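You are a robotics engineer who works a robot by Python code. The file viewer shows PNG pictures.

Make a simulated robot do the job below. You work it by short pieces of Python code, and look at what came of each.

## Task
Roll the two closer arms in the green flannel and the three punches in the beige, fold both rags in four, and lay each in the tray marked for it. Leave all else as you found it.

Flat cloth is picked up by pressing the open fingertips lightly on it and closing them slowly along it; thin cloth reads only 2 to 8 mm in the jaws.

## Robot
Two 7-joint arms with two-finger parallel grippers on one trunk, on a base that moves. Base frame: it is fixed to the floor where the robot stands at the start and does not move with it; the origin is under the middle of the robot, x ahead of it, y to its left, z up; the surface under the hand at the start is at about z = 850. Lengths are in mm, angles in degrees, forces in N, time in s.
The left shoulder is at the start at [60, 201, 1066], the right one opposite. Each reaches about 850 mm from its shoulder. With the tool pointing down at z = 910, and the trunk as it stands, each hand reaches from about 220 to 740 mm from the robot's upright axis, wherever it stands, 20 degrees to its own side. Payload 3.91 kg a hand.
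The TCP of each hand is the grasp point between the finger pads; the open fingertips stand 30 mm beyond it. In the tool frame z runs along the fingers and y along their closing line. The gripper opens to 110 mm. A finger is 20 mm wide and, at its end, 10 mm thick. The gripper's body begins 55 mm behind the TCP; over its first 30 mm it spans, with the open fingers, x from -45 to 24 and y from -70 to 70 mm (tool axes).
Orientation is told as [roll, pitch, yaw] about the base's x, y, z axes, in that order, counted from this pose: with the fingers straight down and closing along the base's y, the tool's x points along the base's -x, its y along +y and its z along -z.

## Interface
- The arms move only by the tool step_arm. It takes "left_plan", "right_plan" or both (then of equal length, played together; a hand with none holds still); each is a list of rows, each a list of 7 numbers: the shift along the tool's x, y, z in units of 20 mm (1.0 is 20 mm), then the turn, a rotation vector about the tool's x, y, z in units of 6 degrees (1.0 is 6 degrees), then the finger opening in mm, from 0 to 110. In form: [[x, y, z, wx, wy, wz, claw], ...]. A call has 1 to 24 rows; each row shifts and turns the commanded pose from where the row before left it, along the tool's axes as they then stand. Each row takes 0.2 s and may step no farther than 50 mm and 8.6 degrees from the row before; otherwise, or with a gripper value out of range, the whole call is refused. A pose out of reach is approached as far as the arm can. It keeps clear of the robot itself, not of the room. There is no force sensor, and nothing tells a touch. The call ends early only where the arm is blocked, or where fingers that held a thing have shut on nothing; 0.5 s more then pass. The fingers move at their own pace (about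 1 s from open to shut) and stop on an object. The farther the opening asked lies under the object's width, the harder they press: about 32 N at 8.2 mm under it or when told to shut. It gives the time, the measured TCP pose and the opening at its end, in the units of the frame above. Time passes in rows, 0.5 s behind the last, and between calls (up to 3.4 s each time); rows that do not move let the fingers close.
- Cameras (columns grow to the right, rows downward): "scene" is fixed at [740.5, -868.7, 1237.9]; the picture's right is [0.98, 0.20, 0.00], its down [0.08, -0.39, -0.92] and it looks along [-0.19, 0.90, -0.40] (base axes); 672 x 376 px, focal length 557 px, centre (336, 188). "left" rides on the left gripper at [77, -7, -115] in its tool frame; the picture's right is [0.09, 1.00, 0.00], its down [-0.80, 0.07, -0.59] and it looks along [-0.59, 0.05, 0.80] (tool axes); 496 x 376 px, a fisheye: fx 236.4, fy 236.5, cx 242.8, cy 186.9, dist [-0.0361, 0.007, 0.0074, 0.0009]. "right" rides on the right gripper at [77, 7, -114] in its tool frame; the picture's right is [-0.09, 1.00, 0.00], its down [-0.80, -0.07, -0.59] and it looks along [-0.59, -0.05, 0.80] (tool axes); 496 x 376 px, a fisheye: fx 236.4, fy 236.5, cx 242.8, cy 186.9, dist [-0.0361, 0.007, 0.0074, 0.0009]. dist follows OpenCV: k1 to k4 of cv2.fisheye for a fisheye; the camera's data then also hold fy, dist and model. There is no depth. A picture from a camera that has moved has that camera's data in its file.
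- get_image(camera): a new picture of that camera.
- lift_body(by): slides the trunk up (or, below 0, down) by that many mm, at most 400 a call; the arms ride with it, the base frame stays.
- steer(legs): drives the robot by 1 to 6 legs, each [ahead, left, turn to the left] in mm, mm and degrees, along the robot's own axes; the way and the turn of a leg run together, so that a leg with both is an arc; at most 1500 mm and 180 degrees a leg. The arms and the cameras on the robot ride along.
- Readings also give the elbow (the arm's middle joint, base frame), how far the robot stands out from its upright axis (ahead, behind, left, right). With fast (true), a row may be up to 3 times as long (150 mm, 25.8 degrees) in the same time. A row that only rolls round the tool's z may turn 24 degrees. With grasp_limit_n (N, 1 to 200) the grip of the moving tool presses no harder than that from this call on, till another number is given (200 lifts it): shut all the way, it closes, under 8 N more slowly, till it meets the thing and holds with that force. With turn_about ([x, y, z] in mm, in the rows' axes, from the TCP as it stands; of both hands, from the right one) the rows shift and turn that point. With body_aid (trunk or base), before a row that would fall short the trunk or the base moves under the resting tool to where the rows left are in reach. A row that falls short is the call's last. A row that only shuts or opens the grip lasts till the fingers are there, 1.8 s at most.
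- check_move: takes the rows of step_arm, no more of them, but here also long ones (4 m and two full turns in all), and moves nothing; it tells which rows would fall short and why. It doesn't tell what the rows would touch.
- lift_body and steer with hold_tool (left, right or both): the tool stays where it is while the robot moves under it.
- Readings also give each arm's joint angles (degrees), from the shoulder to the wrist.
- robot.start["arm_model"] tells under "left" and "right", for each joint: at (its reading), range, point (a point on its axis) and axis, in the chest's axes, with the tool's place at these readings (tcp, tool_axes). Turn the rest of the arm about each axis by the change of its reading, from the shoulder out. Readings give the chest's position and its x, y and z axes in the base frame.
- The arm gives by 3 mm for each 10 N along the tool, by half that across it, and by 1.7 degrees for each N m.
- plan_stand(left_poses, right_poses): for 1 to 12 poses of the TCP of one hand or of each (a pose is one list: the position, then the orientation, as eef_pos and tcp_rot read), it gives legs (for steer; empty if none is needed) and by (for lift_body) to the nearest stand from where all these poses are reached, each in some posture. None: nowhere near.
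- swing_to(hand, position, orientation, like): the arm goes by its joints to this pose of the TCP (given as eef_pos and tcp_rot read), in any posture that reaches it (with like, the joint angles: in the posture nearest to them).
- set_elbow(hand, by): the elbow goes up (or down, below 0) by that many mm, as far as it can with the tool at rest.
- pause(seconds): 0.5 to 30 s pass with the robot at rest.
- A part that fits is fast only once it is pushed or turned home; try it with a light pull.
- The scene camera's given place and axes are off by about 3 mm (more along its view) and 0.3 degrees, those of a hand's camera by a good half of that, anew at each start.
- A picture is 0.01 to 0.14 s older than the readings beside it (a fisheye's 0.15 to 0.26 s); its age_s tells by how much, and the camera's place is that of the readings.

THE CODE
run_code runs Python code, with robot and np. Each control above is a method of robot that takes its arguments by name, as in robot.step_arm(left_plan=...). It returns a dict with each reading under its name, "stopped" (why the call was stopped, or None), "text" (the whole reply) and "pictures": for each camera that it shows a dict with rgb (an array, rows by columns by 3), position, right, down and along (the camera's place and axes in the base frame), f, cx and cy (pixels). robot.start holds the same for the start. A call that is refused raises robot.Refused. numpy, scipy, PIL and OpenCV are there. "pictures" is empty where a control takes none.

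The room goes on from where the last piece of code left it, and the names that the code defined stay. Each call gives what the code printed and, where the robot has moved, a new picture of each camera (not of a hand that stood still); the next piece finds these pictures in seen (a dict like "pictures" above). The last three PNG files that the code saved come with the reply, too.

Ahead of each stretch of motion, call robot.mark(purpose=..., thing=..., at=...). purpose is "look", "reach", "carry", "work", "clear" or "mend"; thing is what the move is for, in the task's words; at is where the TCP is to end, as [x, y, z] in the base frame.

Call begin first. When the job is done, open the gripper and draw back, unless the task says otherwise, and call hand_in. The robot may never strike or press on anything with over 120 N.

Request:
begin()

```text
The code runs in /workdir/runs/start0.
time: 0.0
left_eef_pos: [430.1, 117.4, 1059.8]
left_tcp_rot: [-0.1, -0.1, 0.1]
left_width: 110.0
left_joint angles: [-26.3, 21.9, -5.9, 98.0, -17.7, 68.3, 28.5]
left_elbow: [173.0, 257.0, 1380.0]
right_eef_pos: [392.7, -210.5, 1026.0]
right_tcp_rot: [0.0, 0.0, 0.0]
right_width: 110.0
right_joint angles: [-6.1, 12.6, 2.6, 110.7, -23.3, 61.9, 20.6]
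right_elbow: [133.0, -307.0, 1379.0]
trunk travel left (down, up): [-510.0, 80.0]
robot x, y, heading: [3.6, -3.2, 0.1]
stands out: [480.0, 290.0, 320.0, 380.0]
chest position: [1.7, -0.3, 1066.0]
chest axes: [[1.0, 0.0, -0.0016], [0.0, 1.0, 0.0002], [0.0016, -0.0002, 1.0]]
at 0 s; pictures: scene, right, left
```

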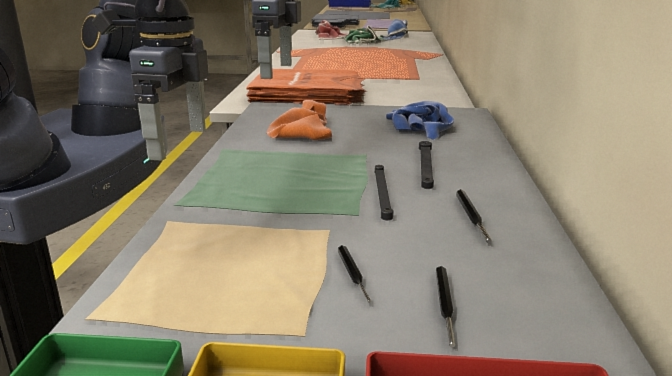

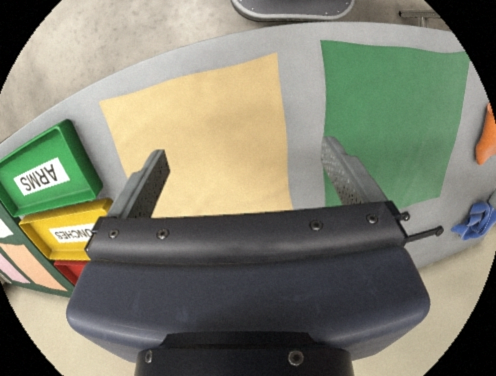

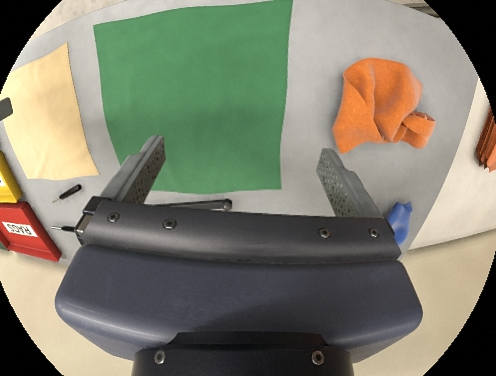

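```python
import cv2, os
from PIL import Image
print(os.getcwd())
S=robot.start
for k,v in S.items():
    if k not in('pictures','text'): print(k, v)
for c,p in S['pictures'].items():
    print(c,{k:v for k,v in p.items() if k!='rgb'})
    im=Image.fromarray(p['rgb']); im.resize((im.width*3,im.height*3),Image.LANCZOS).save(f'{c}_0.png')
```

```text
/workdir/runs/start0
stopped None
time 0.0
left_eef_pos [430.1, 117.4, 1059.8]
left_tcp_rot [-0.1, -0.1, 0.1]
left_width 110.0
left_joint angles [-26.3, 21.9, -5.9, 98.0, -17.7, 68.3, 28.5]
left_elbow [173.0, 257.0, 1380.0]
right_eef_pos [392.7, -210.5, 1026.0]
right_tcp_rot [0.0, 0.0, 0.0]
right_width 110.0
right_joint angles [-6.1, 12.6, 2.6, 110.7, -23.3, 61.9, 20.6]
right_elbow [133.0, -307.0, 1379.0]
trunk travel left (down, up) [-510.0, 80.0]
robot x, y, heading [3.6, -3.2, 0.1]
stands out [480.0, 290.0, 320.0, 380.0]
chest position [1.7, -0.3, 1066.0]
chest axes [[1.0, 0.0, -0.0016], [0.0, 1.0, 0.0002], [0.0016, -0.0002, 1.0]]
arm_model {'left': {'at': [-26.3, 21.85, -5.88, 98.04, -17.72, 68.3, 28.5], 'range': [[-129.0, 129.0], [-84.0, 118.0], [-147.0, 147.0], [2.0, 152.0], [-164.0, 164.0], [-115.0, 115.0], [-172.0, 172.0]], 'point': [[58.6, 146.4, -150.9], [58.3, 201.7, 0.3], [92.0, 218.3, 94.5], [170.6, 257.0, 314.2], [252.3, 212.6, 277.8], [426.0, 118.5, 200.3], [426.2, 118.3, 130.3]], 'axis': [[-0.0015, 0.3431, 0.9393], [0.4436, 0.842, -0.3069], [-0.3322, -0.1635, -0.9289], [0.356, 0.8903, -0.2841], [-0.8184, 0.4438, 0.3651], [0.4764, 0.8792, -0.0007], [-0.0041, 0.003, 1.0]], 'slides': [False, False, False, False, False, False, False], 'tcp': [426.8, 117.9, -4.7], 'tool_axes': [[-1.0, -0.0009, -0.0041], [-0.0009, 1.0, -0.003], [0.0041, -0.003, -1.0]]}, 'right': {'at': [-6.06, 12.59, 2.61, 110.7, -23.25, 61.88, 20.59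], 'range': [[-129.0, 129.0], [-84.0, 118.0], [-147.0, 147.0], [2.0, 152.0], [-164.0, 164.0], [-115.0, 115.0], [-172.0, 172.0]], 'point': [[58.6, -146.0, -150.8], [58.3, -201.1, 0.4], [80.1, -232.9, 94.2], [131.1, -306.9, 313.1], [213.6, -275.9, 266.2], [389.0, -210.0, 166.6], [389.1, -210.0, 96.6]], 'axis': [[0.0015, 0.3427, -0.9395], [-0.1061, 0.9342, 0.3406], [0.2153, -0.3128, 0.9251], [-0.1502, 0.9254, 0.3479], [0.8265, 0.3106, -0.4694], [-0.3522, 0.9359, -0.0008], [0.0023, 0.0, -1.0]], 'slides': [False, False, False, False, False, False, False], 'tcp': [389.4, -210.0, -38.4], 'tool_axes': [[-1.0, -0.0005, -0.0023], [-0.0005, 1.0, 0.0], [0.0023, 0.0, -1.0]]}}
scene {'position': array([ 740.5, -868.7, 1237.9]), 'right': array([0.979 , 0.2038, 0.    ]), 'down': array([ 0.0807, -0.388 , -0.9181]), 'along': array([-0.1871,  0.8989, -0.3963]), 'f': 557.0, 'cx': 336.0, 'cy': 188.0, 'age_s': 0.031}
right {'position': array([ 316.3, -203.8, 1141.4]), 'right': array([8.590e-02, 9.963e-01, 3.000e-04]), 'down': array([ 0.8018, -0.0693,  0.5937]), 'along': array([ 0.5915, -0.0507, -0.8048]), 'f': 236.4, 'cx': 242.8, 'cy': 186.9, 'fy': 236.5, 'dist': array([-0.0361,  0.007 ,  0.0074,  0.0009]), 'model': 'fisheye', 'age_s': 0.199}
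left {'position': array([ 352.7,  110.4, 1174.1]), 'right': array([-0.0907,  0.9958, -0.0025]), 'down': array([0.8004, 0.0744, 0.5949]), 'along': array([ 0.5926,  0.0519, -0.8039]), 'f': 236.4, 'cx': 242.8, 'cy': 186.9, 'fy': 236.5, 'dist': array([-0.0361,  0.007 ,  0.0074,  0.0009]), 'model': 'fisheye', 'age_s': 0.203}
at 0 s; pictures: right_0.png, left_0.png
```

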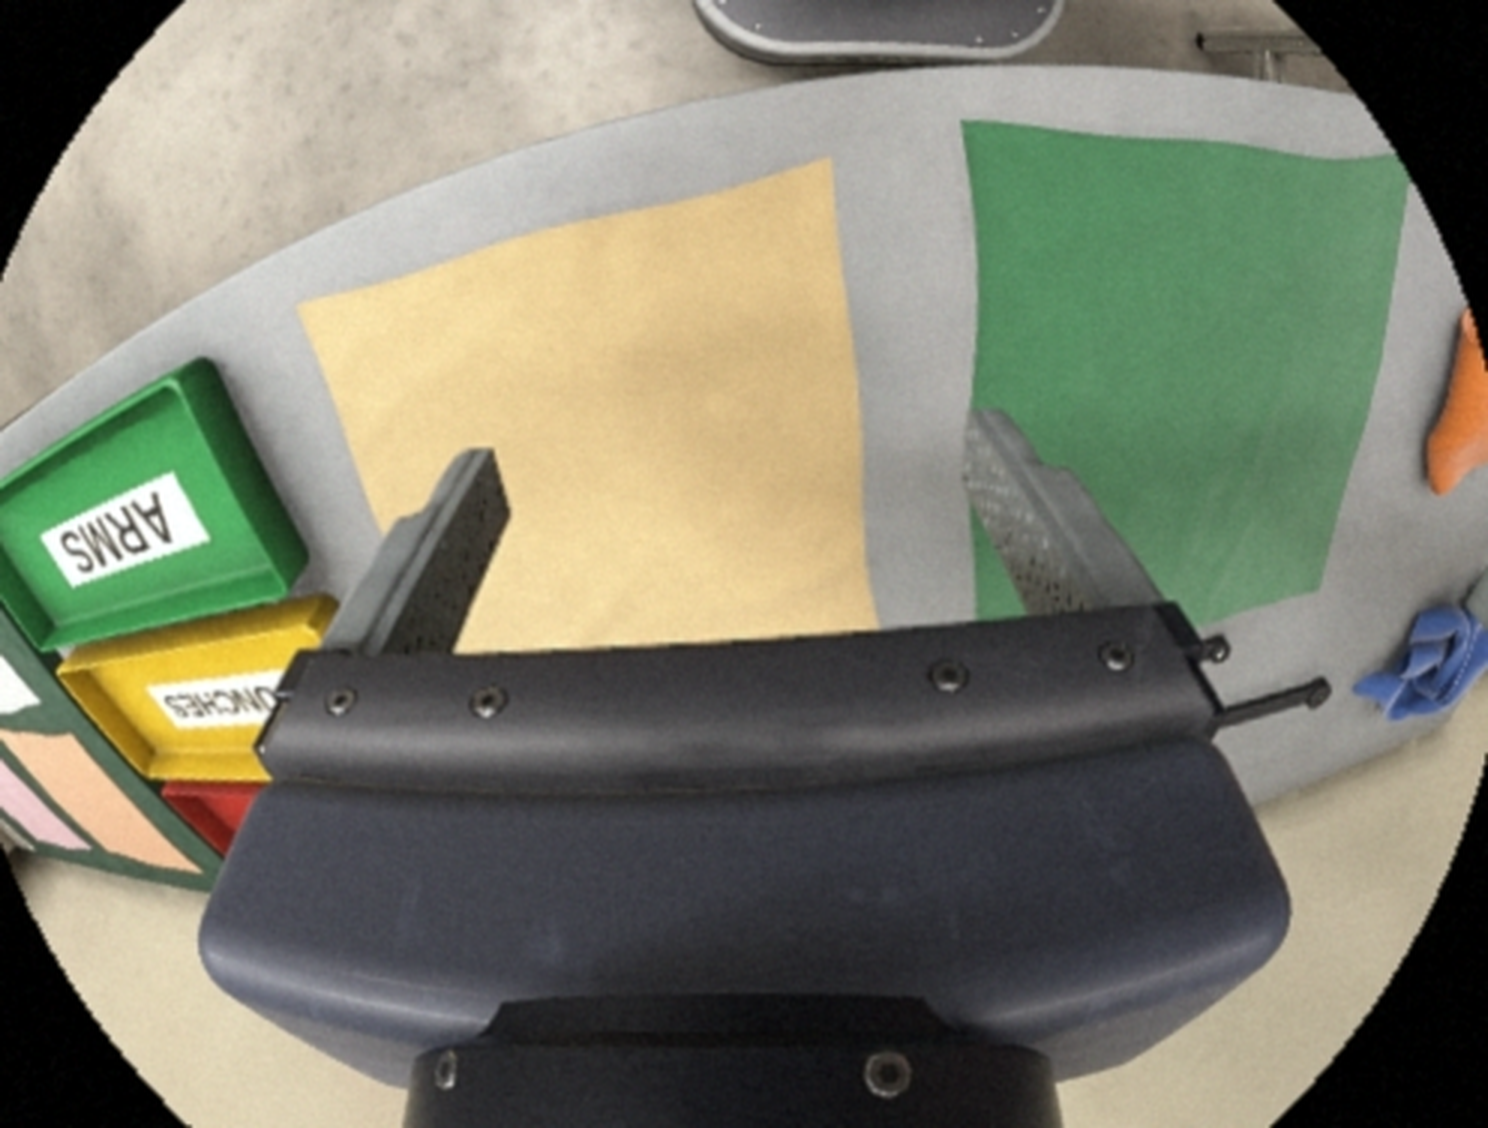

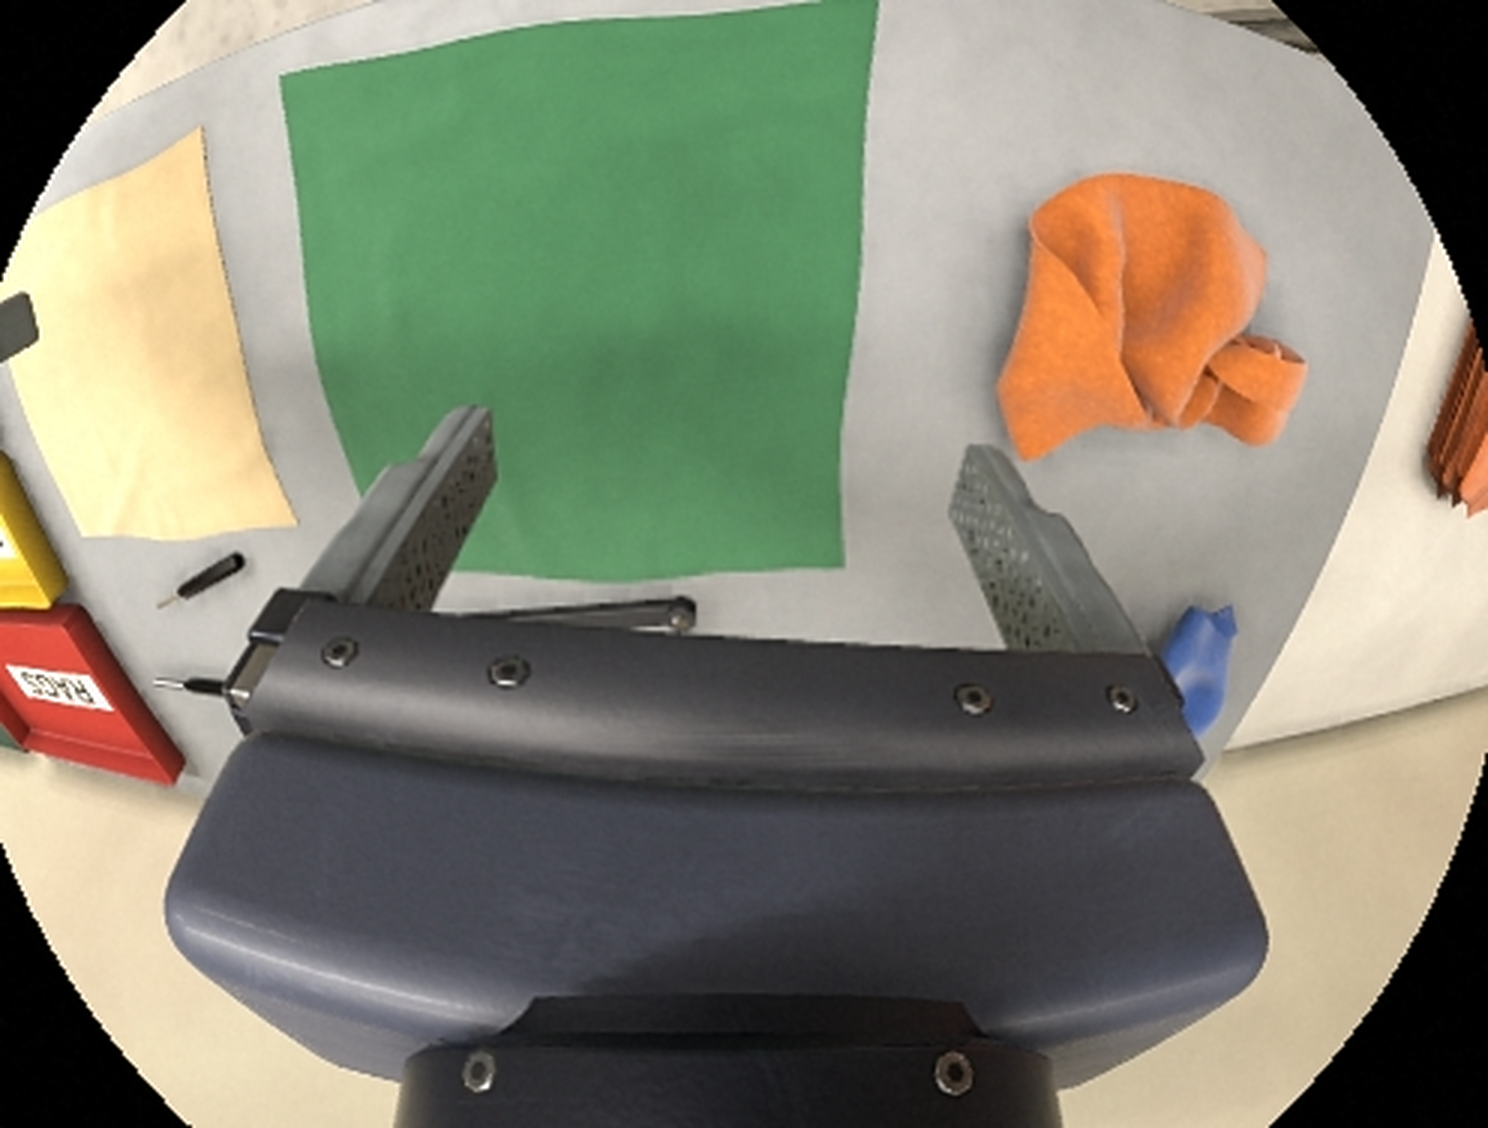

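```python
from scipy.spatial.transform import Rotation as Rot
from PIL import ImageDraw
def ray(p,uv):
    u,v=uv
    if p.get('model')=='fisheye':
        x=(u-p['cx'])/p['f']; y=(v-p['cy'])/p['fy']
        td=np.hypot(x,y); th=td; k=p['dist']
        for _ in range(20):
            th=td/(1+k[0]*th**2+k[1]*th**4+k[2]*th**6+k[3]*th**8)
        s=np.sin(th)/max(td,1e-9)
        d=x*s*p['right']+y*s*p['down']+np.cos(th)*p['along']
    else:
        d=(u-p['cx'])/p['f']*p['right']+(v-p['cy'])/p['f']*p['down']+p['along']
    return d/np.linalg.norm(d)
def unp(p,uv,z=850):
    d=ray(p,uv); t=(z-p['position'][2])/d[2]
    return p['position']+t*d
def proj(p,P):
    P=np.asarray(P,float)-p['position']
    x=P@p['right']; y=P@p['down']; z=P@p['along']
    if p.get('model')=='fisheye':
        r=np.hypot(x,y); th=np.arctan2(r,z); k=p['dist']
        td=th*(1+k[0]*th**2+k[1]*th**4+k[2]*th**6+k[3]*th**8)
        s=td/np.maximum(r,1e-9)
        return np.stack([p['cx']+p['f']*x*s,p['cy']+p['fy']*y*s],-1)
    z=np.where(z>1,z,1e-3)
    return np.stack([p['cx']+p['f']*x/z,p['cy']+p['f']*y/z],-1)
def tri(obs):
    A=np.zeros((3,3)); b=np.zeros(3)
    for p,uv in obs:
        d=ray(p,uv); M=np.eye(3)-np.outer(d,d); A+=M; b+=M@p['position']
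    X=np.linalg.solve(A,b)
    return X,[np.round(proj(p,X)-np.array(uv),1) for p,uv in obs]
def top(p,xr=(250,1050),yr=(-750,650),z=850,s=1.0,grid=50,name=None):
    # image: up = +x, left = +y
    xs=np.arange(xr[1],xr[0],-1/s); ys=np.arange(yr[1],yr[0],-1/s)
    X,Y=np.meshgrid(xs,ys,indexing='ij')
    uv=proj(p,np.stack([X,Y,np.full_like(X,z)],-1)).astype(np.float32)
    im=cv2.remap(p['rgb'],uv[...,0],uv[...,1],cv2.INTER_CUBIC)
    I=Image.fromarray(im)
    if grid:
        d=ImageDraw.Draw(I,'RGBA')
        for x in range(int(np.ceil(xr[0]/grid))*grid,int(xr[1]),grid):
            r=(xr[1]-x)*s; d.line([(0,r),(I.width,r)],fill=(255,255,255,70)); d.text((2,r),str(x),fill=(255,0,0,255))
        for y in range(int(np.ceil(yr[0]/grid))*grid,int(yr[1]),grid):
            c=(yr[1]-y)*s; d.line([(c,0),(c,I.height)],fill=(255,255,255,70)); d.text((c+2,2),str(y),fill=(255,0,0,255))
    if name: I.save(name)
    return I
def zoom(p,box=None,k=3,name='z.png'):
    im=Image.fromarray(p['rgb'])
    if box: im=im.crop(box)
    im=im.resize((int(im.width*k),int(im.height*k)),Image.LANCZOS); im.save(name); return im
P0=S['pictures']
zoom(P0['scene'],None,2.5,'a.png')
top(P0['scene'],name='b.png')
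I=Image.new('RGB',(1400,1600)); I.paste(top(P0['left']),(0,0)); I.paste(top(P0['right']),(0,800)); I.save('c.png')
```

```text
at 0 s; pictures: a.png, b.png, c.png
```

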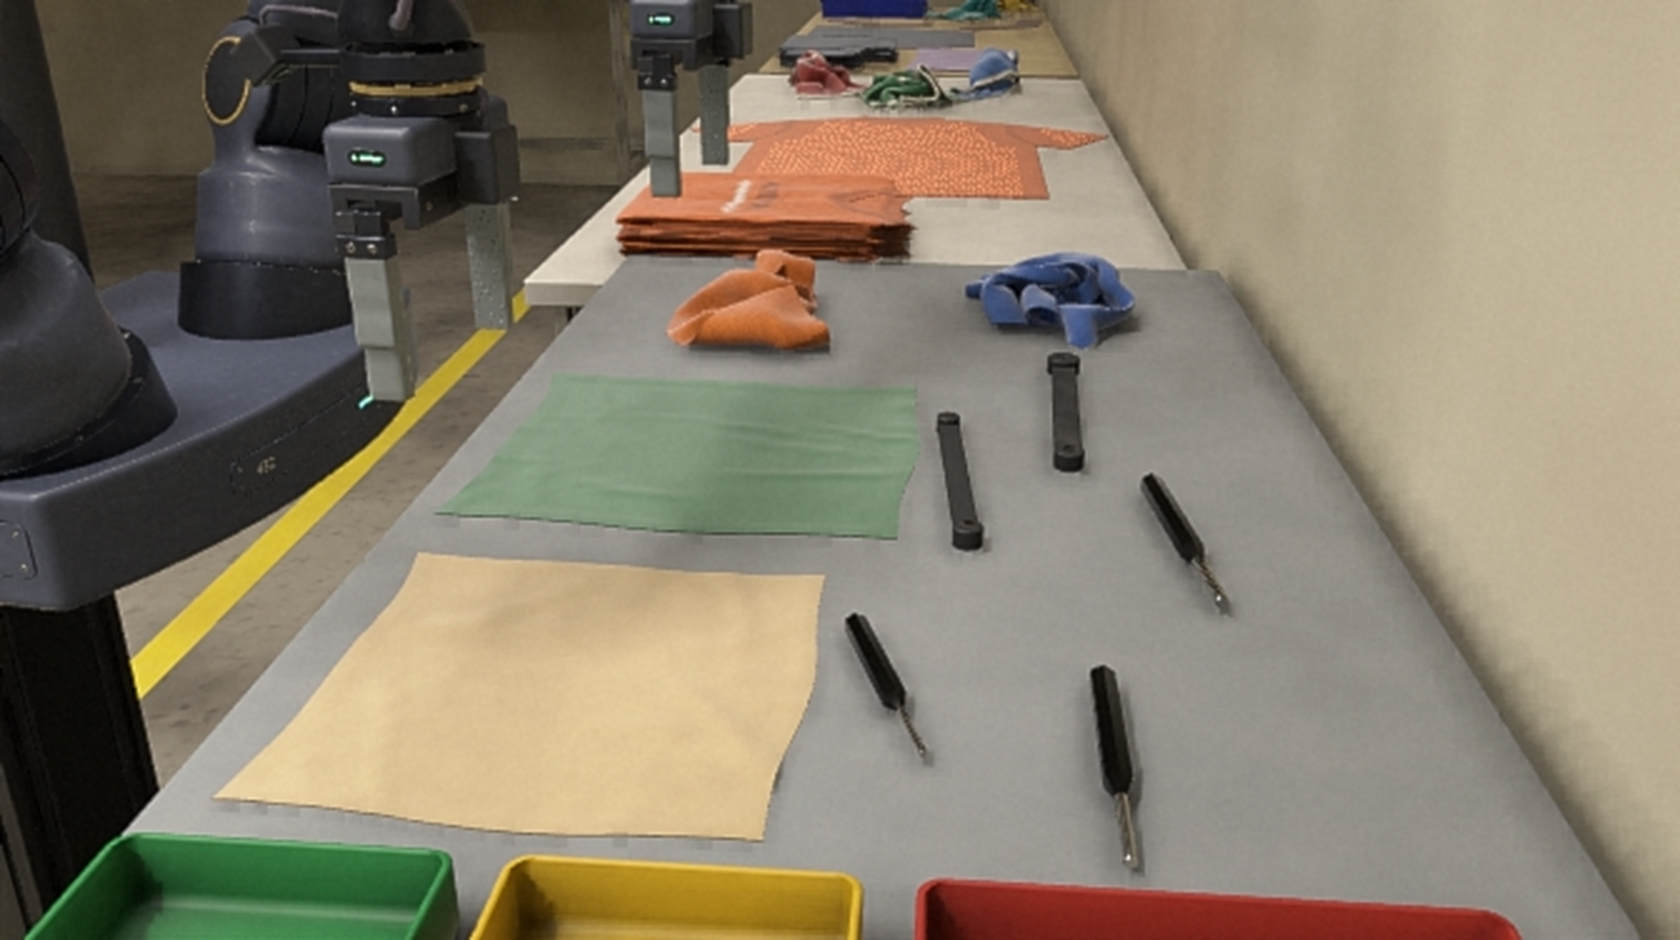

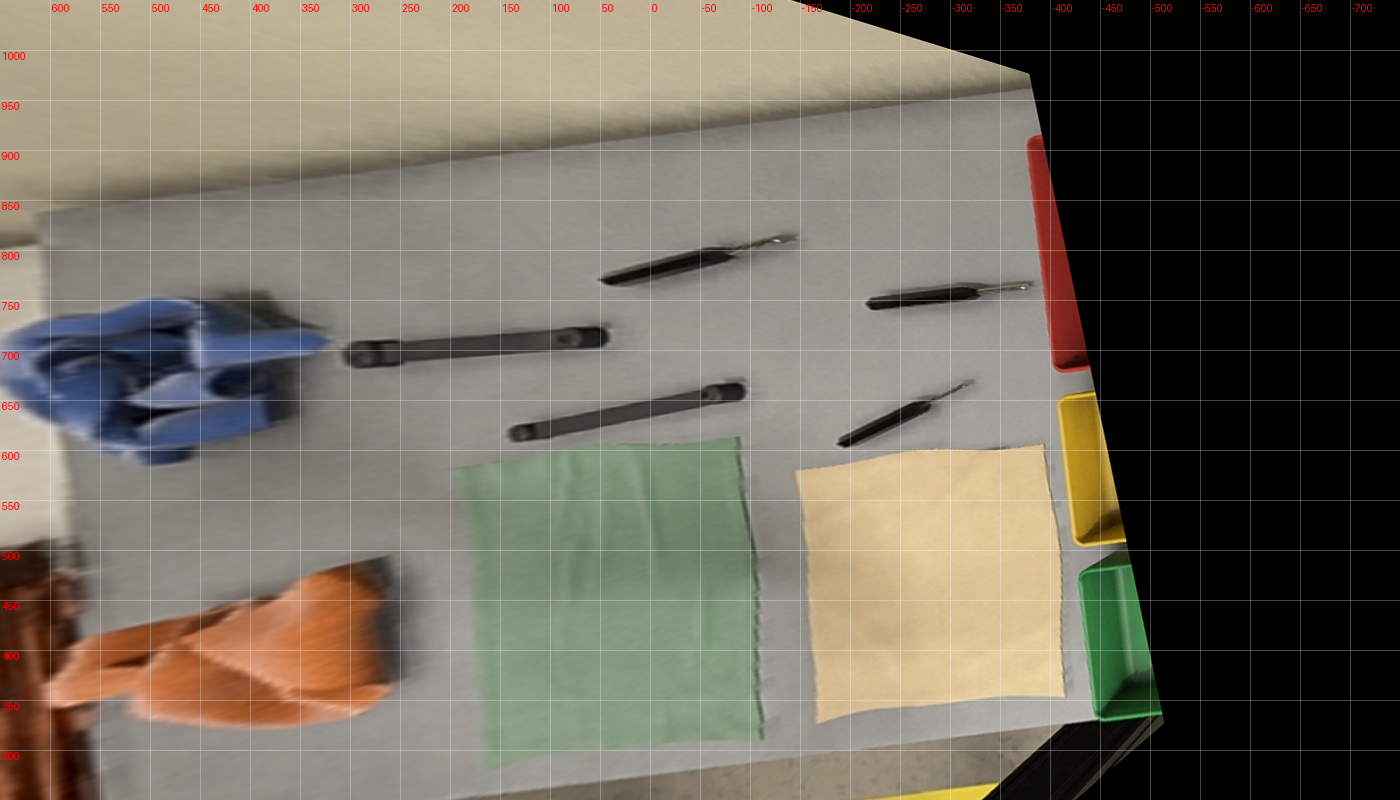

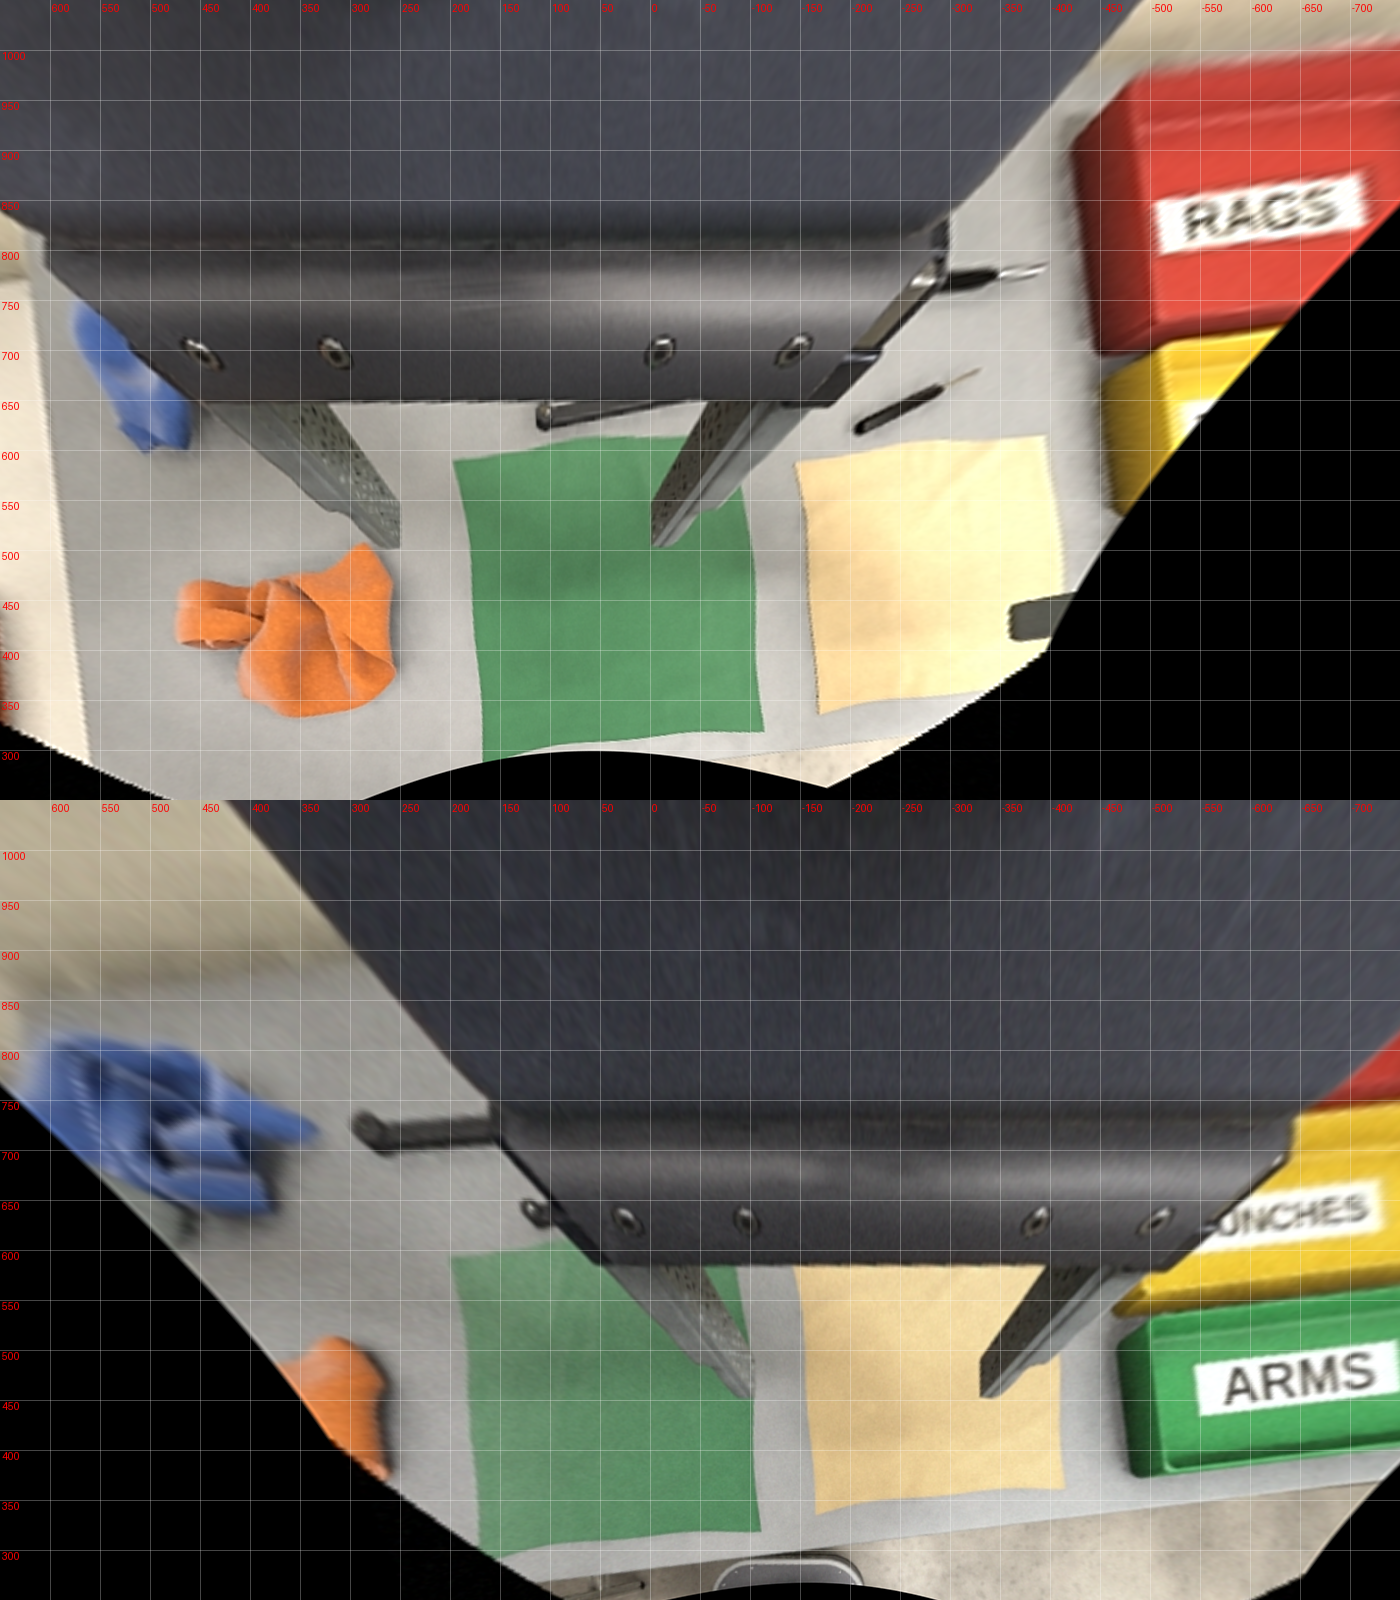

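```python
def grab(cam,n=4):
    ps=[robot.get_image(camera=cam)['pictures'][cam] for _ in range(n)]
    p=dict(ps[-1]); p['rgb']=np.mean([q['rgb'] for q in ps],0).round().astype(np.uint8); return p
r=robot.get_image(camera='scene'); print(r['text']); print(r.keys())
A={c:grab(c,6) for c in('scene','left','right')}
def patches(p,pts,r=10,k=10,name='z.png'):
    I=Image.new('RGB',(len(pts)*(2*r*k+6),2*r*k))
    for i,(u,v) in enumerate(pts):
        M=np.array([[1/k,0,u-r],[0,1/k,v-r]])
        im=cv2.warpAffine(p['rgb'],M,(2*r*k,2*r*k),flags=cv2.INTER_CUBIC|cv2.WARP_INVERSE_MAP)
        im[r*k,:]=(255,0,0); im[:,r*k]=(255,0,0)
        I.paste(Image.fromarray(im),(i*(2*r*k+6),0))
    if name: I.save(name)
    return I
cs={'gFL':(367,155),'gFR':(358.5,215),'gNR':(175,205),'gNL':(221.5,150),'bFL':(329.5,230),'bFR':(305,335.5),'bNR':(86,318.5),'bNL':(167,221)}
cl={'gFL':(281.5,189),'gNR':(93,25),'bFL':(99,175),'bFR':(27,178),'bNL':(67,42)}
cr={'gFL':(440,196),'gNR':(320.5,40),'bNR':(99,101.5),'bNL':(277,52)}
I=Image.new('RGB',(1650,620))
I.paste(patches(A['scene'],list(cs.values()),name=None),(0,0));I.paste(patches(A['left'],list(cl.values()),name=None),(0,205));I.paste(patches(A['right'],list(cr.values()),name=None),(0,410));I.save('a.png')
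zoom(A['scene'],(320,90,520,360),5,'b.png')
zoom(A['scene'],(250,85,470,150),7,'c.png')
```

```text
taken
dict_keys(['stopped', 'text', 'taken', 'pictures'])
at 0 s; pictures: a.png, b.png, c.png
```

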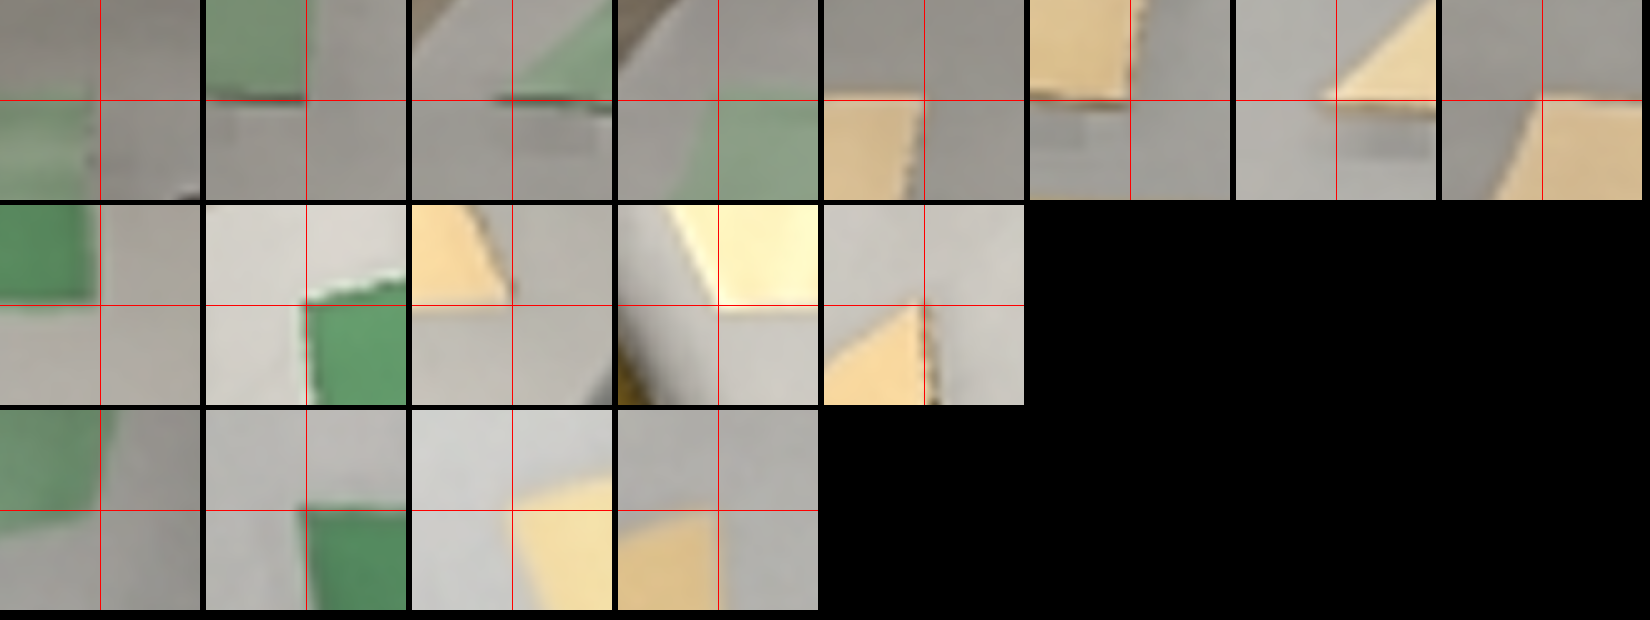

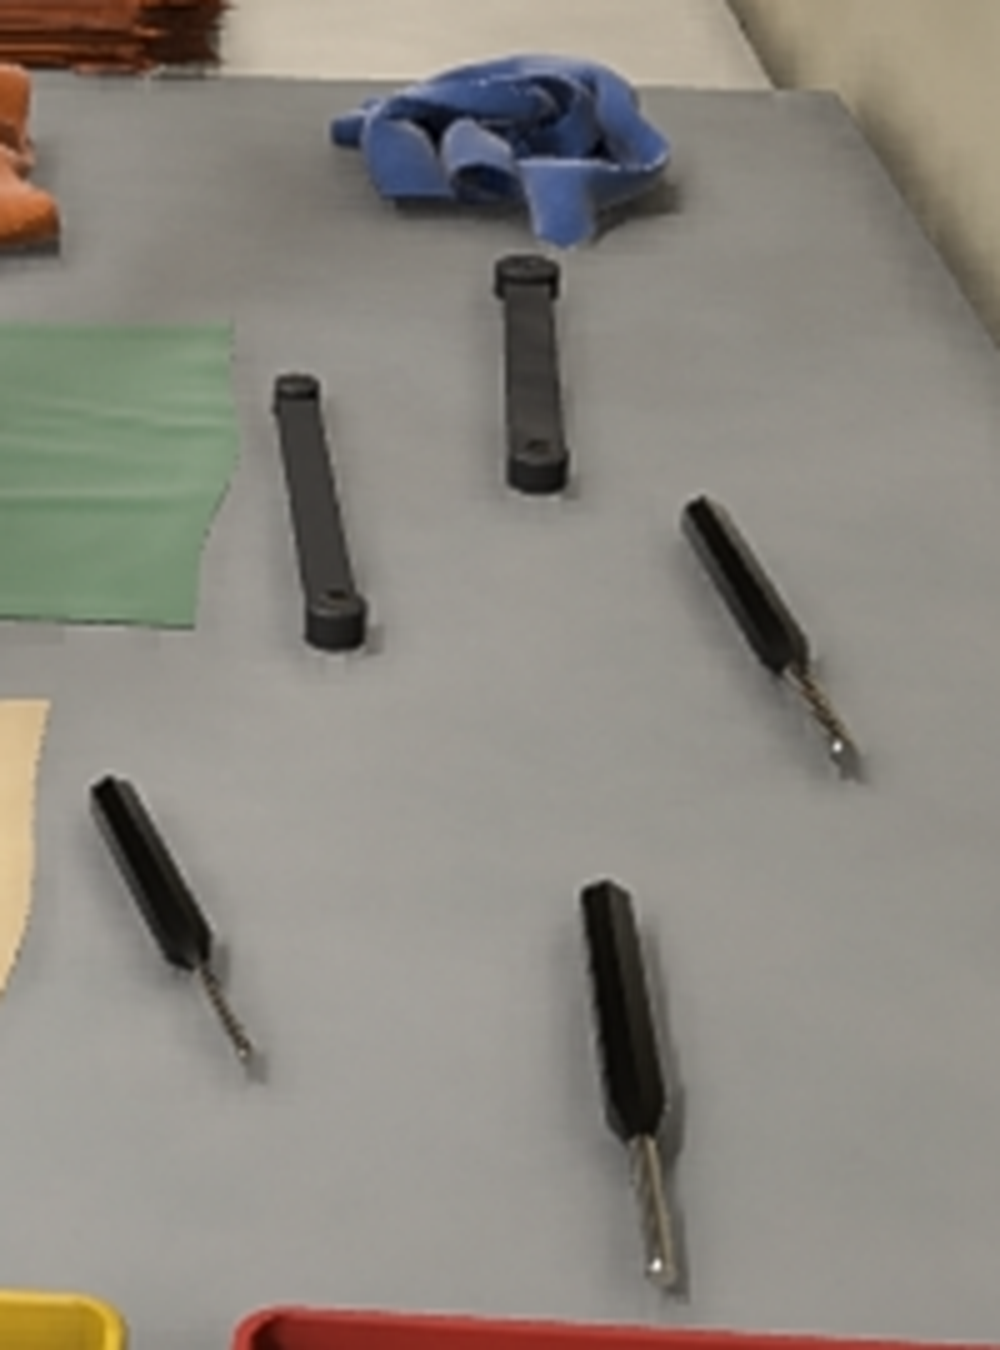

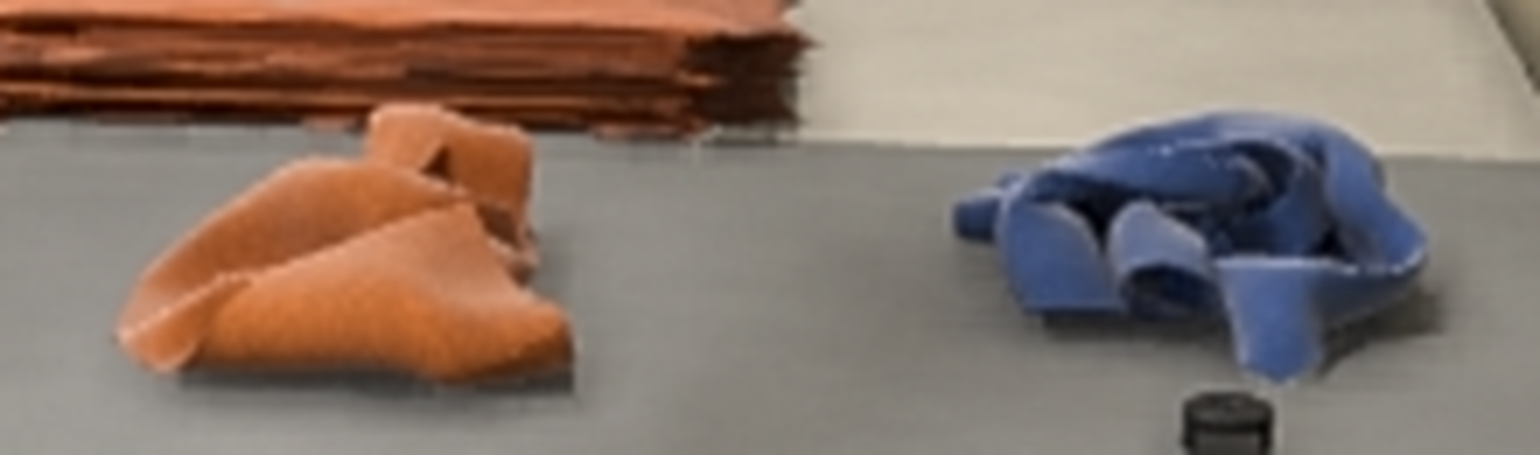

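```python
from scipy.optimize import least_squares
cs={'gFL':(366.2,154),'gFR':(358.3,214.5),'gNR':(173.8,204.6),'gNL':(221.3,149.3),'bFL':(329.5,229.6),'bFR':(304.6,335.5),'bNR':(84.6,318.5),'bNL':(166.7,220.6)}
cl={'gFL':(281.2,188.6),'gNR':(92.7,24.7),'bFL':(99.4,175.2),'bFR':(27,178.5),'bNL':(67,41.5)}
cr={'gFL':(439.7,196.2),'gNR':(319.8,39.7),'bNR':(98.5,100.8),'bNL':(276.6,51.8)}
for k in cs:
    o=[(A[c],d[k]) for c,d in(('left',cl),('right',cr)) if k in d]
    if len(o)==2: print(k,'hands',tri(o))
    if o: print(k,'all',tri(o+[(A['scene'],cs[k])]))
def adj(p,x):
    q=dict(p); R=Rot.from_rotvec(np.radians(x[3:6])).as_matrix()
    q['position']=p['position']+x[:3]
    for k in('right','down','along'): q[k]=R@p[k]
    return q
keys=list(cs)
def res(x):
    cams={c:adj(A[c],x[6*i:6*i+6]) for i,c in enumerate(('scene','left','right'))}
    z=x[18]; out=[]
    for j,k in enumerate(keys):
        P=np.r_[x[19+2*j:21+2*j],z]
        for c,d in(('scene',cs),('left',cl),('right',cr)):
            if k in d: out+=list((proj(cams[c],P)-d[k])/0.35)
    out+=list(x[0:3]/2.5)+list(x[3:6]/0.25)+list(x[6:9]/1.3)+list(x[9:12]/0.15)+list(x[12:15]/1.3)+list(x[15:18]/0.15)+[(z-852)/5]
    return out
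x0=np.r_[np.zeros(18),852,np.concatenate([unp(A['scene'],cs[k])[:2] for k in keys])]
sol=least_squares(res,x0); X=sol.x
print(X[:19].round(2),sol.cost, np.sqrt(np.diag(np.linalg.inv(sol.jac.T@sol.jac)))[18])
C0={k:X[19+2*j:21+2*j].round(1) for j,k in enumerate(keys)}; print(C0)
SC=X[:6].copy()
def sc(p): return adj(p,SC)
s=sc(A['scene'])
def q(u,v,z): return unp(s,(320+(u+.5)/5-.5,90+(v+.5)/5-.5),z).round(1)
for n,pts in dict(arm1=[(297,383,864),(336,603,864),(336,650,850)],arm2=[(527,265,866),(538,453,866),(538,492,850)],
   p1=[(110,788,857),(188,950,857),(247,1056,857)],p2=[(700,510,858),(785,655,858),(840,750,858)],p3=[(604,895,858),(638,1120,858),(660,1272,858)]).items():
    print(n,[q(*t) for t in pts])
```

```text
gFL hands (array([587.14459797, 196.65471224, 854.30271919]), [array([-0.2,  0.5]), array([ 0. , -0.5])])
gFL all (array([585.10903393, 195.2260652 , 853.63086161]), [array([-0.8, -0.7]), array([-0.2, -1.3]), array([ 1.5, -1.5])])
gNR hands (array([ 318.80227984, -111.67455797,  852.91182302]), [array([0., 0.]), array([-0., -0.])])
gNR all (array([ 316.82772598, -113.13967118,  852.26897616]), [array([-0.5, -1.1]), array([-1.4, -1.6]), array([ 2.8, -0.3])])
bFL all (array([ 583.53891001, -142.93310994,  851.32002284]), [array([-0.7, -2.1]), array([ 2.7, -1.1])])
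bFR all (array([ 610.06302776, -392.34256022,  851.36853669]), [array([-0.6, -1.3]), array([ 3.2, -0.8])])
bNR all (array([ 358.22187257, -415.13132486,  851.24230285]), [array([-1.6, -1.3]), array([ 3.2, -0. ])])
bNL hands (array([ 335.60969822, -165.4311268 ,  852.43787193]), [array([ 0.1, -0.2]), array([-0. ,  0.3])])
bNL all (array([ 333.27440025, -167.37184604,  851.50736625]), [array([-0.5, -1.5]), array([-1.9, -1.5]), array([ 3.6, -0.4])])
[ 2.470e+00  1.550e+00  1.120e+00  5.000e-02 -2.600e-01 -1.300e-01
 -3.700e-01 -1.300e-01  1.800e-01  7.000e-02  1.000e-02 -1.300e-01
 -3.000e-01 -2.900e-01 -4.500e-01 -1.100e-01  8.000e-02  1.000e-02
  8.515e+02] 6.246109849380336 1.3500380861573904
{'gFL': array([588.4, 197.5]), 'gFR': array([619.6, -83.5]), 'gNR': array([ 318.1, -112.1]), 'gNL': array([288.7, 161.5]), 'bFL': array([ 586.2, -142.8]), 'bFR': array([ 611.9, -391.2]), 'bNR': array([ 360.2, -413.5]), 'bNL': array([ 334.5, -166.3])}
arm1 [array([627.4, 102.1, 864. ]), array([664.4, -84.4, 864. ]), array([665.5, -88.9, 850. ])]
arm2 [array([703.9, 253.5, 866. ]), array([719.5,  47.3, 866. ]), array([720.5,  50.2, 850. ])]
p1 [array([ 615.7, -201.4,  857. ]), array([ 650.7, -278. ,  857. ]), array([ 671.9, -320.2,  857. ])]
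p2 [array([775.9,  27.4, 858. ]), array([801.5, -79.5, 858. ]), array([ 815.3, -138. ,  858. ])]
p3 [array([ 752. , -231.4,  858. ]), array([ 762.7, -327.9,  858. ]), array([ 768.4, -380.7,  858. ])]
at 0 s; pictures: none, as the robot has not moved
```

```python
from scipy.interpolate import PchipInterpolator, CubicSpline
from scipy.spatial.transform import Slerp
R0=np.diag([-1.,1,-1])
def rpy(r,p,y): return Rot.from_euler('xyz',[r,p,y],degrees=True).as_matrix()@R0
def torpy(R): return Rot.from_matrix(R@R0.T).as_euler('xyz',degrees=True)
def ori(yaw,tilt=0,az=0):
    # tool down, turned by yaw; then leaned by tilt so that the fingers point toward azimuth az
    ax=np.array([np.sin(np.radians(az)),-np.cos(np.radians(az)),0])
    return Rot.from_rotvec(ax*np.radians(tilt)).as_matrix()@rpy(0,0,yaw)
LAST=dict(S); CMD={}
def sync(h):
    CMD[h]=[np.array(LAST[h+'_eef_pos'],float),rpy(*LAST[h+'_tcp_rot']),CMD[h][2] if h in CMD else LAST[h+'_width']]
sync('left');sync('right')
def W(tip=None,R=None,w=None,n=None): return dict(tip=None if tip is None else np.array(tip,float),R=R,w=w,n=n)
def tipof(h): return CMD[h][0]+30*CMD[h][1][:,2]
def path(h,wps,v=42,wv=7.8):
    # waypoints give the FINGERTIP point; smooth path through them, n = rows for that leg
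    T=[0];Pp=[tipof(h)];Rs=[CMD[h][1]];Ws=[CMD[h][2]]
    for wp in wps:
        p=Pp[-1] if wp['tip'] is None else wp['tip']; R=Rs[-1] if wp['R'] is None else wp['R']; w=Ws[-1] if wp['w'] is None else wp['w']
        ang=np.degrees(Rot.from_matrix(Rs[-1].T@R).magnitude())
        n=wp['n'] or max(1,int(np.ceil(max(1.3*np.linalg.norm(p-Pp[-1])/v,ang/wv))))
        T.append(T[-1]+n);Pp.append(p);Rs.append(R);Ws.append(w)
    t=np.arange(1,T[-1]+1)
    Te=[-1]+T+[T[-1]+1]; Pe=np.array([Pp[0]]+Pp+[Pp[-1]])
    lin=np.stack([np.interp(t,T,np.array(Pp)[:,i]) for i in range(3)],1)
    ps=0.7*PchipInterpolator(Te,Pe)(t)+0.3*lin
    Rr=Slerp(T,Rot.from_matrix(np.array(Rs)))(t).as_matrix()
    ws=np.interp(t,T,Ws)
    return [(p-30*R[:,2],R,w) for p,R,w in zip(ps,Rr,ws)]
def rows(start,poses):
    p0,Ra,_=start; out=[]
    for p,R,w in poses:
        out.append(list(Ra.T@(p-p0)/20)+list(np.degrees(Rot.from_matrix(Ra.T@R).as_rotvec())/6)+[float(np.clip(w,0,110))])
        p0,Ra=p,R
    return [[float(x) for x in r] for r in out]
def report(r=None):
    r=r or LAST
    print('t',r.get('time'),'stopped',r.get('stopped'),'base',r.get('robot x, y, heading'),'chest',r.get('chest position'))
    for h in('left','right'):
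        R=rpy(*r[h+'_tcp_rot']); tp=np.array(r[h+'_eef_pos'])+30*R[:,2]
        print(h,'tip',tp.round(1),'err',(tp-tipof(h)).round(1),'rot',r[h+'_tcp_rot'],'w',r[h+'_width'],'q',r[h+'_joint angles'])
def plan(left=None,right=None):
    Ps={h:path(h,w) for h,w in(('left',left),('right',right)) if w}
    N=max(len(p) for p in Ps.values())
    for h in Ps: Ps[h]+= [Ps[h][-1]]*(N-len(Ps[h]))
    Rw={h:rows(CMD[h],Ps[h]) for h in Ps}
    for h in Rw:
        a=np.array(Rw[h]); ms=np.linalg.norm(a[:,:3],axis=1).max()*20; ma=np.linalg.norm(a[:,3:6],axis=1).max()*6
        assert ms<=49.9 and ma<=8.58,(h,ms,ma,(np.linalg.norm(a[:,:3],axis=1)*20).round(),(np.linalg.norm(a[:,3:6],axis=1)*6).round(1))
    return Ps,Rw,N
def chk(left=None,right=None):
    Ps,Rw,N=plan(left,right)
    if N>24:
        idx=np.unique(np.linspace(0,N-1,24).round().astype(int)); Rw={h:rows(CMD[h],[Ps[h][i] for i in idx]) for h in Ps}
    r=robot.check_move(**{h+'_plan':Rw[h] for h in Rw}); print(N,'rows:',r['text']); return r
def go(left=None,right=None,**kw):
    global LAST
    Ps,Rw,N=plan(left,right)
    k=int(np.ceil(N/24)); cuts=np.linspace(0,N,k+1).round().astype(int)
    for a,b in zip(cuts[:-1],cuts[1:]):
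        r=robot.step_arm(**{h+'_plan':Rw[h][a:b] for h in Rw},**kw); LAST=r
        for h in Ps: CMD[h]=list(Ps[h][b-1])
        if r['stopped']: print('STOPPED',r['text']); break
    report(r); return r
def mark(purpose,thing,tip): robot.mark(purpose=purpose,thing=thing,at=[float(tip[0]),float(tip[1]),float(tip[2]+30)])
a2=np.array([711.7,150.4]); 
chk(left=[W([*a2,925],ori(-85.7),50,13),W([*a2,852])])
chk(right=[W([646,9,925],ori(101.2),50,14),W([646,9,852])])
```

```text
16 rows: left hand would fall short: row 13 (row 13: joint 4 at its end (1 is at the shoulder); short by 16.0 mm and 7.0 degrees; no clear posture reaches the last pose from here; it does with the base 100.0 mm ahead and 0.0 to the left; it does with the tool turned by [1.0, -15.0, 0.0] degrees about the base axes; with body_aid the robot looks for a place from which the rows are in reach)
17 rows: every row is in reach
at 0 s; pictures: scene
```

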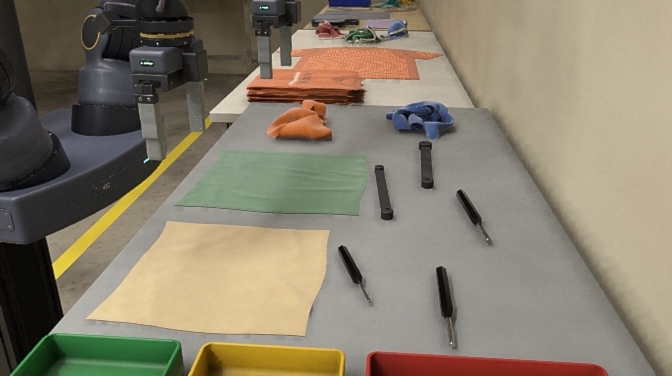

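```python
def unpy(p,uv,y):
    d=ray(p,uv); return p['position']+d*(y-p['position'][1])/d[1]
for uv in[(146,161),(22,203),(25,243),(100,170),(105,187),(100,212),(145,140),(60,243),(52,300)]:
    print(uv,[unpy(s,uv,y).round() for y in(-220,-150,-80,0,80)])
print('edge',[unp(s,uv).round() for uv in[(52,333),(150,215),(249,105),(487,108),(655,375)]])
print('base?',[unp(A['right'],(295,20),z).round() for z in(100,200,300,850,900)])
zoom(A['scene'],(0,60,230,376),4,'a.png')
L=lambda p,R:[float(v) for v in list(np.array(p)-30*R[:,2])+list(torpy(R))]
print(robot.plan_stand(left_poses=[L([712,150,930],ori(-85.7)),L([712,150,852],ori(-85.7)),L([310,120,852],ori(-84)),L([680,150,880],ori(-84))],right_poses=[L([646,9,930],ori(101)),L([325,-70,852],ori(96)),L([690,-30,880],ori(96))]))
```

```text
(146, 161) [array([ 346., -220.,  970.]), array([ 303., -150.,  941.]), array([260., -80., 912.]), array([211.,   0., 878.]), array([162.,  80., 845.])]
(22, 203) [array([ 131., -220.,  886.]), array([  65., -150.,  847.]), array([ -1., -80., 809.]), array([-77.,   0., 765.]), array([-152.,   80.,  722.])]
(25, 243) [array([ 119., -220.,  816.]), array([  52., -150.,  770.]), array([-16., -80., 725.]), array([-93.,   0., 672.]), array([-170.,   80.,  620.])]
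(100, 170) [array([ 273., -220.,  951.]), array([ 222., -150.,  919.]), array([171., -80., 888.]), array([113.,   0., 852.]), array([ 55.,  80., 817.])]
(105, 187) [array([ 276., -220.,  925.]), array([ 225., -150.,  891.]), array([175., -80., 857.]), array([117.,   0., 818.]), array([ 59.,  80., 779.])]
(100, 212) [array([ 261., -220.,  884.]), array([ 208., -150.,  845.]), array([156., -80., 807.]), array([ 96.,   0., 763.]), array([ 37.,  80., 719.])]
(145, 140) [array([ 349., -220., 1000.]), array([ 306., -150.,  974.]), array([263., -80., 949.]), array([215.,   0., 919.]), array([166.,  80., 890.])]
(60, 243) [array([ 182., -220.,  823.]), array([ 121., -150.,  778.]), array([ 60., -80., 733.]), array([ -9.,   0., 682.]), array([-78.,  80., 631.])]
(52, 300) [array([ 144., -220.,  714.]), array([  79., -150.,  657.]), array([ 14., -80., 601.]), array([-60.,   0., 536.]), array([-134.,   80.,  471.])]
edge [array([ 340., -442.,  850.]), array([ 298., -152.,  850.]), array([222., 517., 850.]), array([847., 626., 850.]), array([ 968., -377.,  850.])]
base? [array([238.,  22., 100.]), array([246.,   0., 200.]), array([253., -21., 300.]), array([ 294., -141.,  850.]), array([ 298., -151.,  900.])]
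{'stopped': None, 'text': 'legs: [[225.0, 0.0, 0.0]]\nby: -200.0', 'legs': [[225.0, 0.0, 0.0]], 'by': -200.0, 'pictures': {}}
at 0 s; pictures: scene, a.png
```

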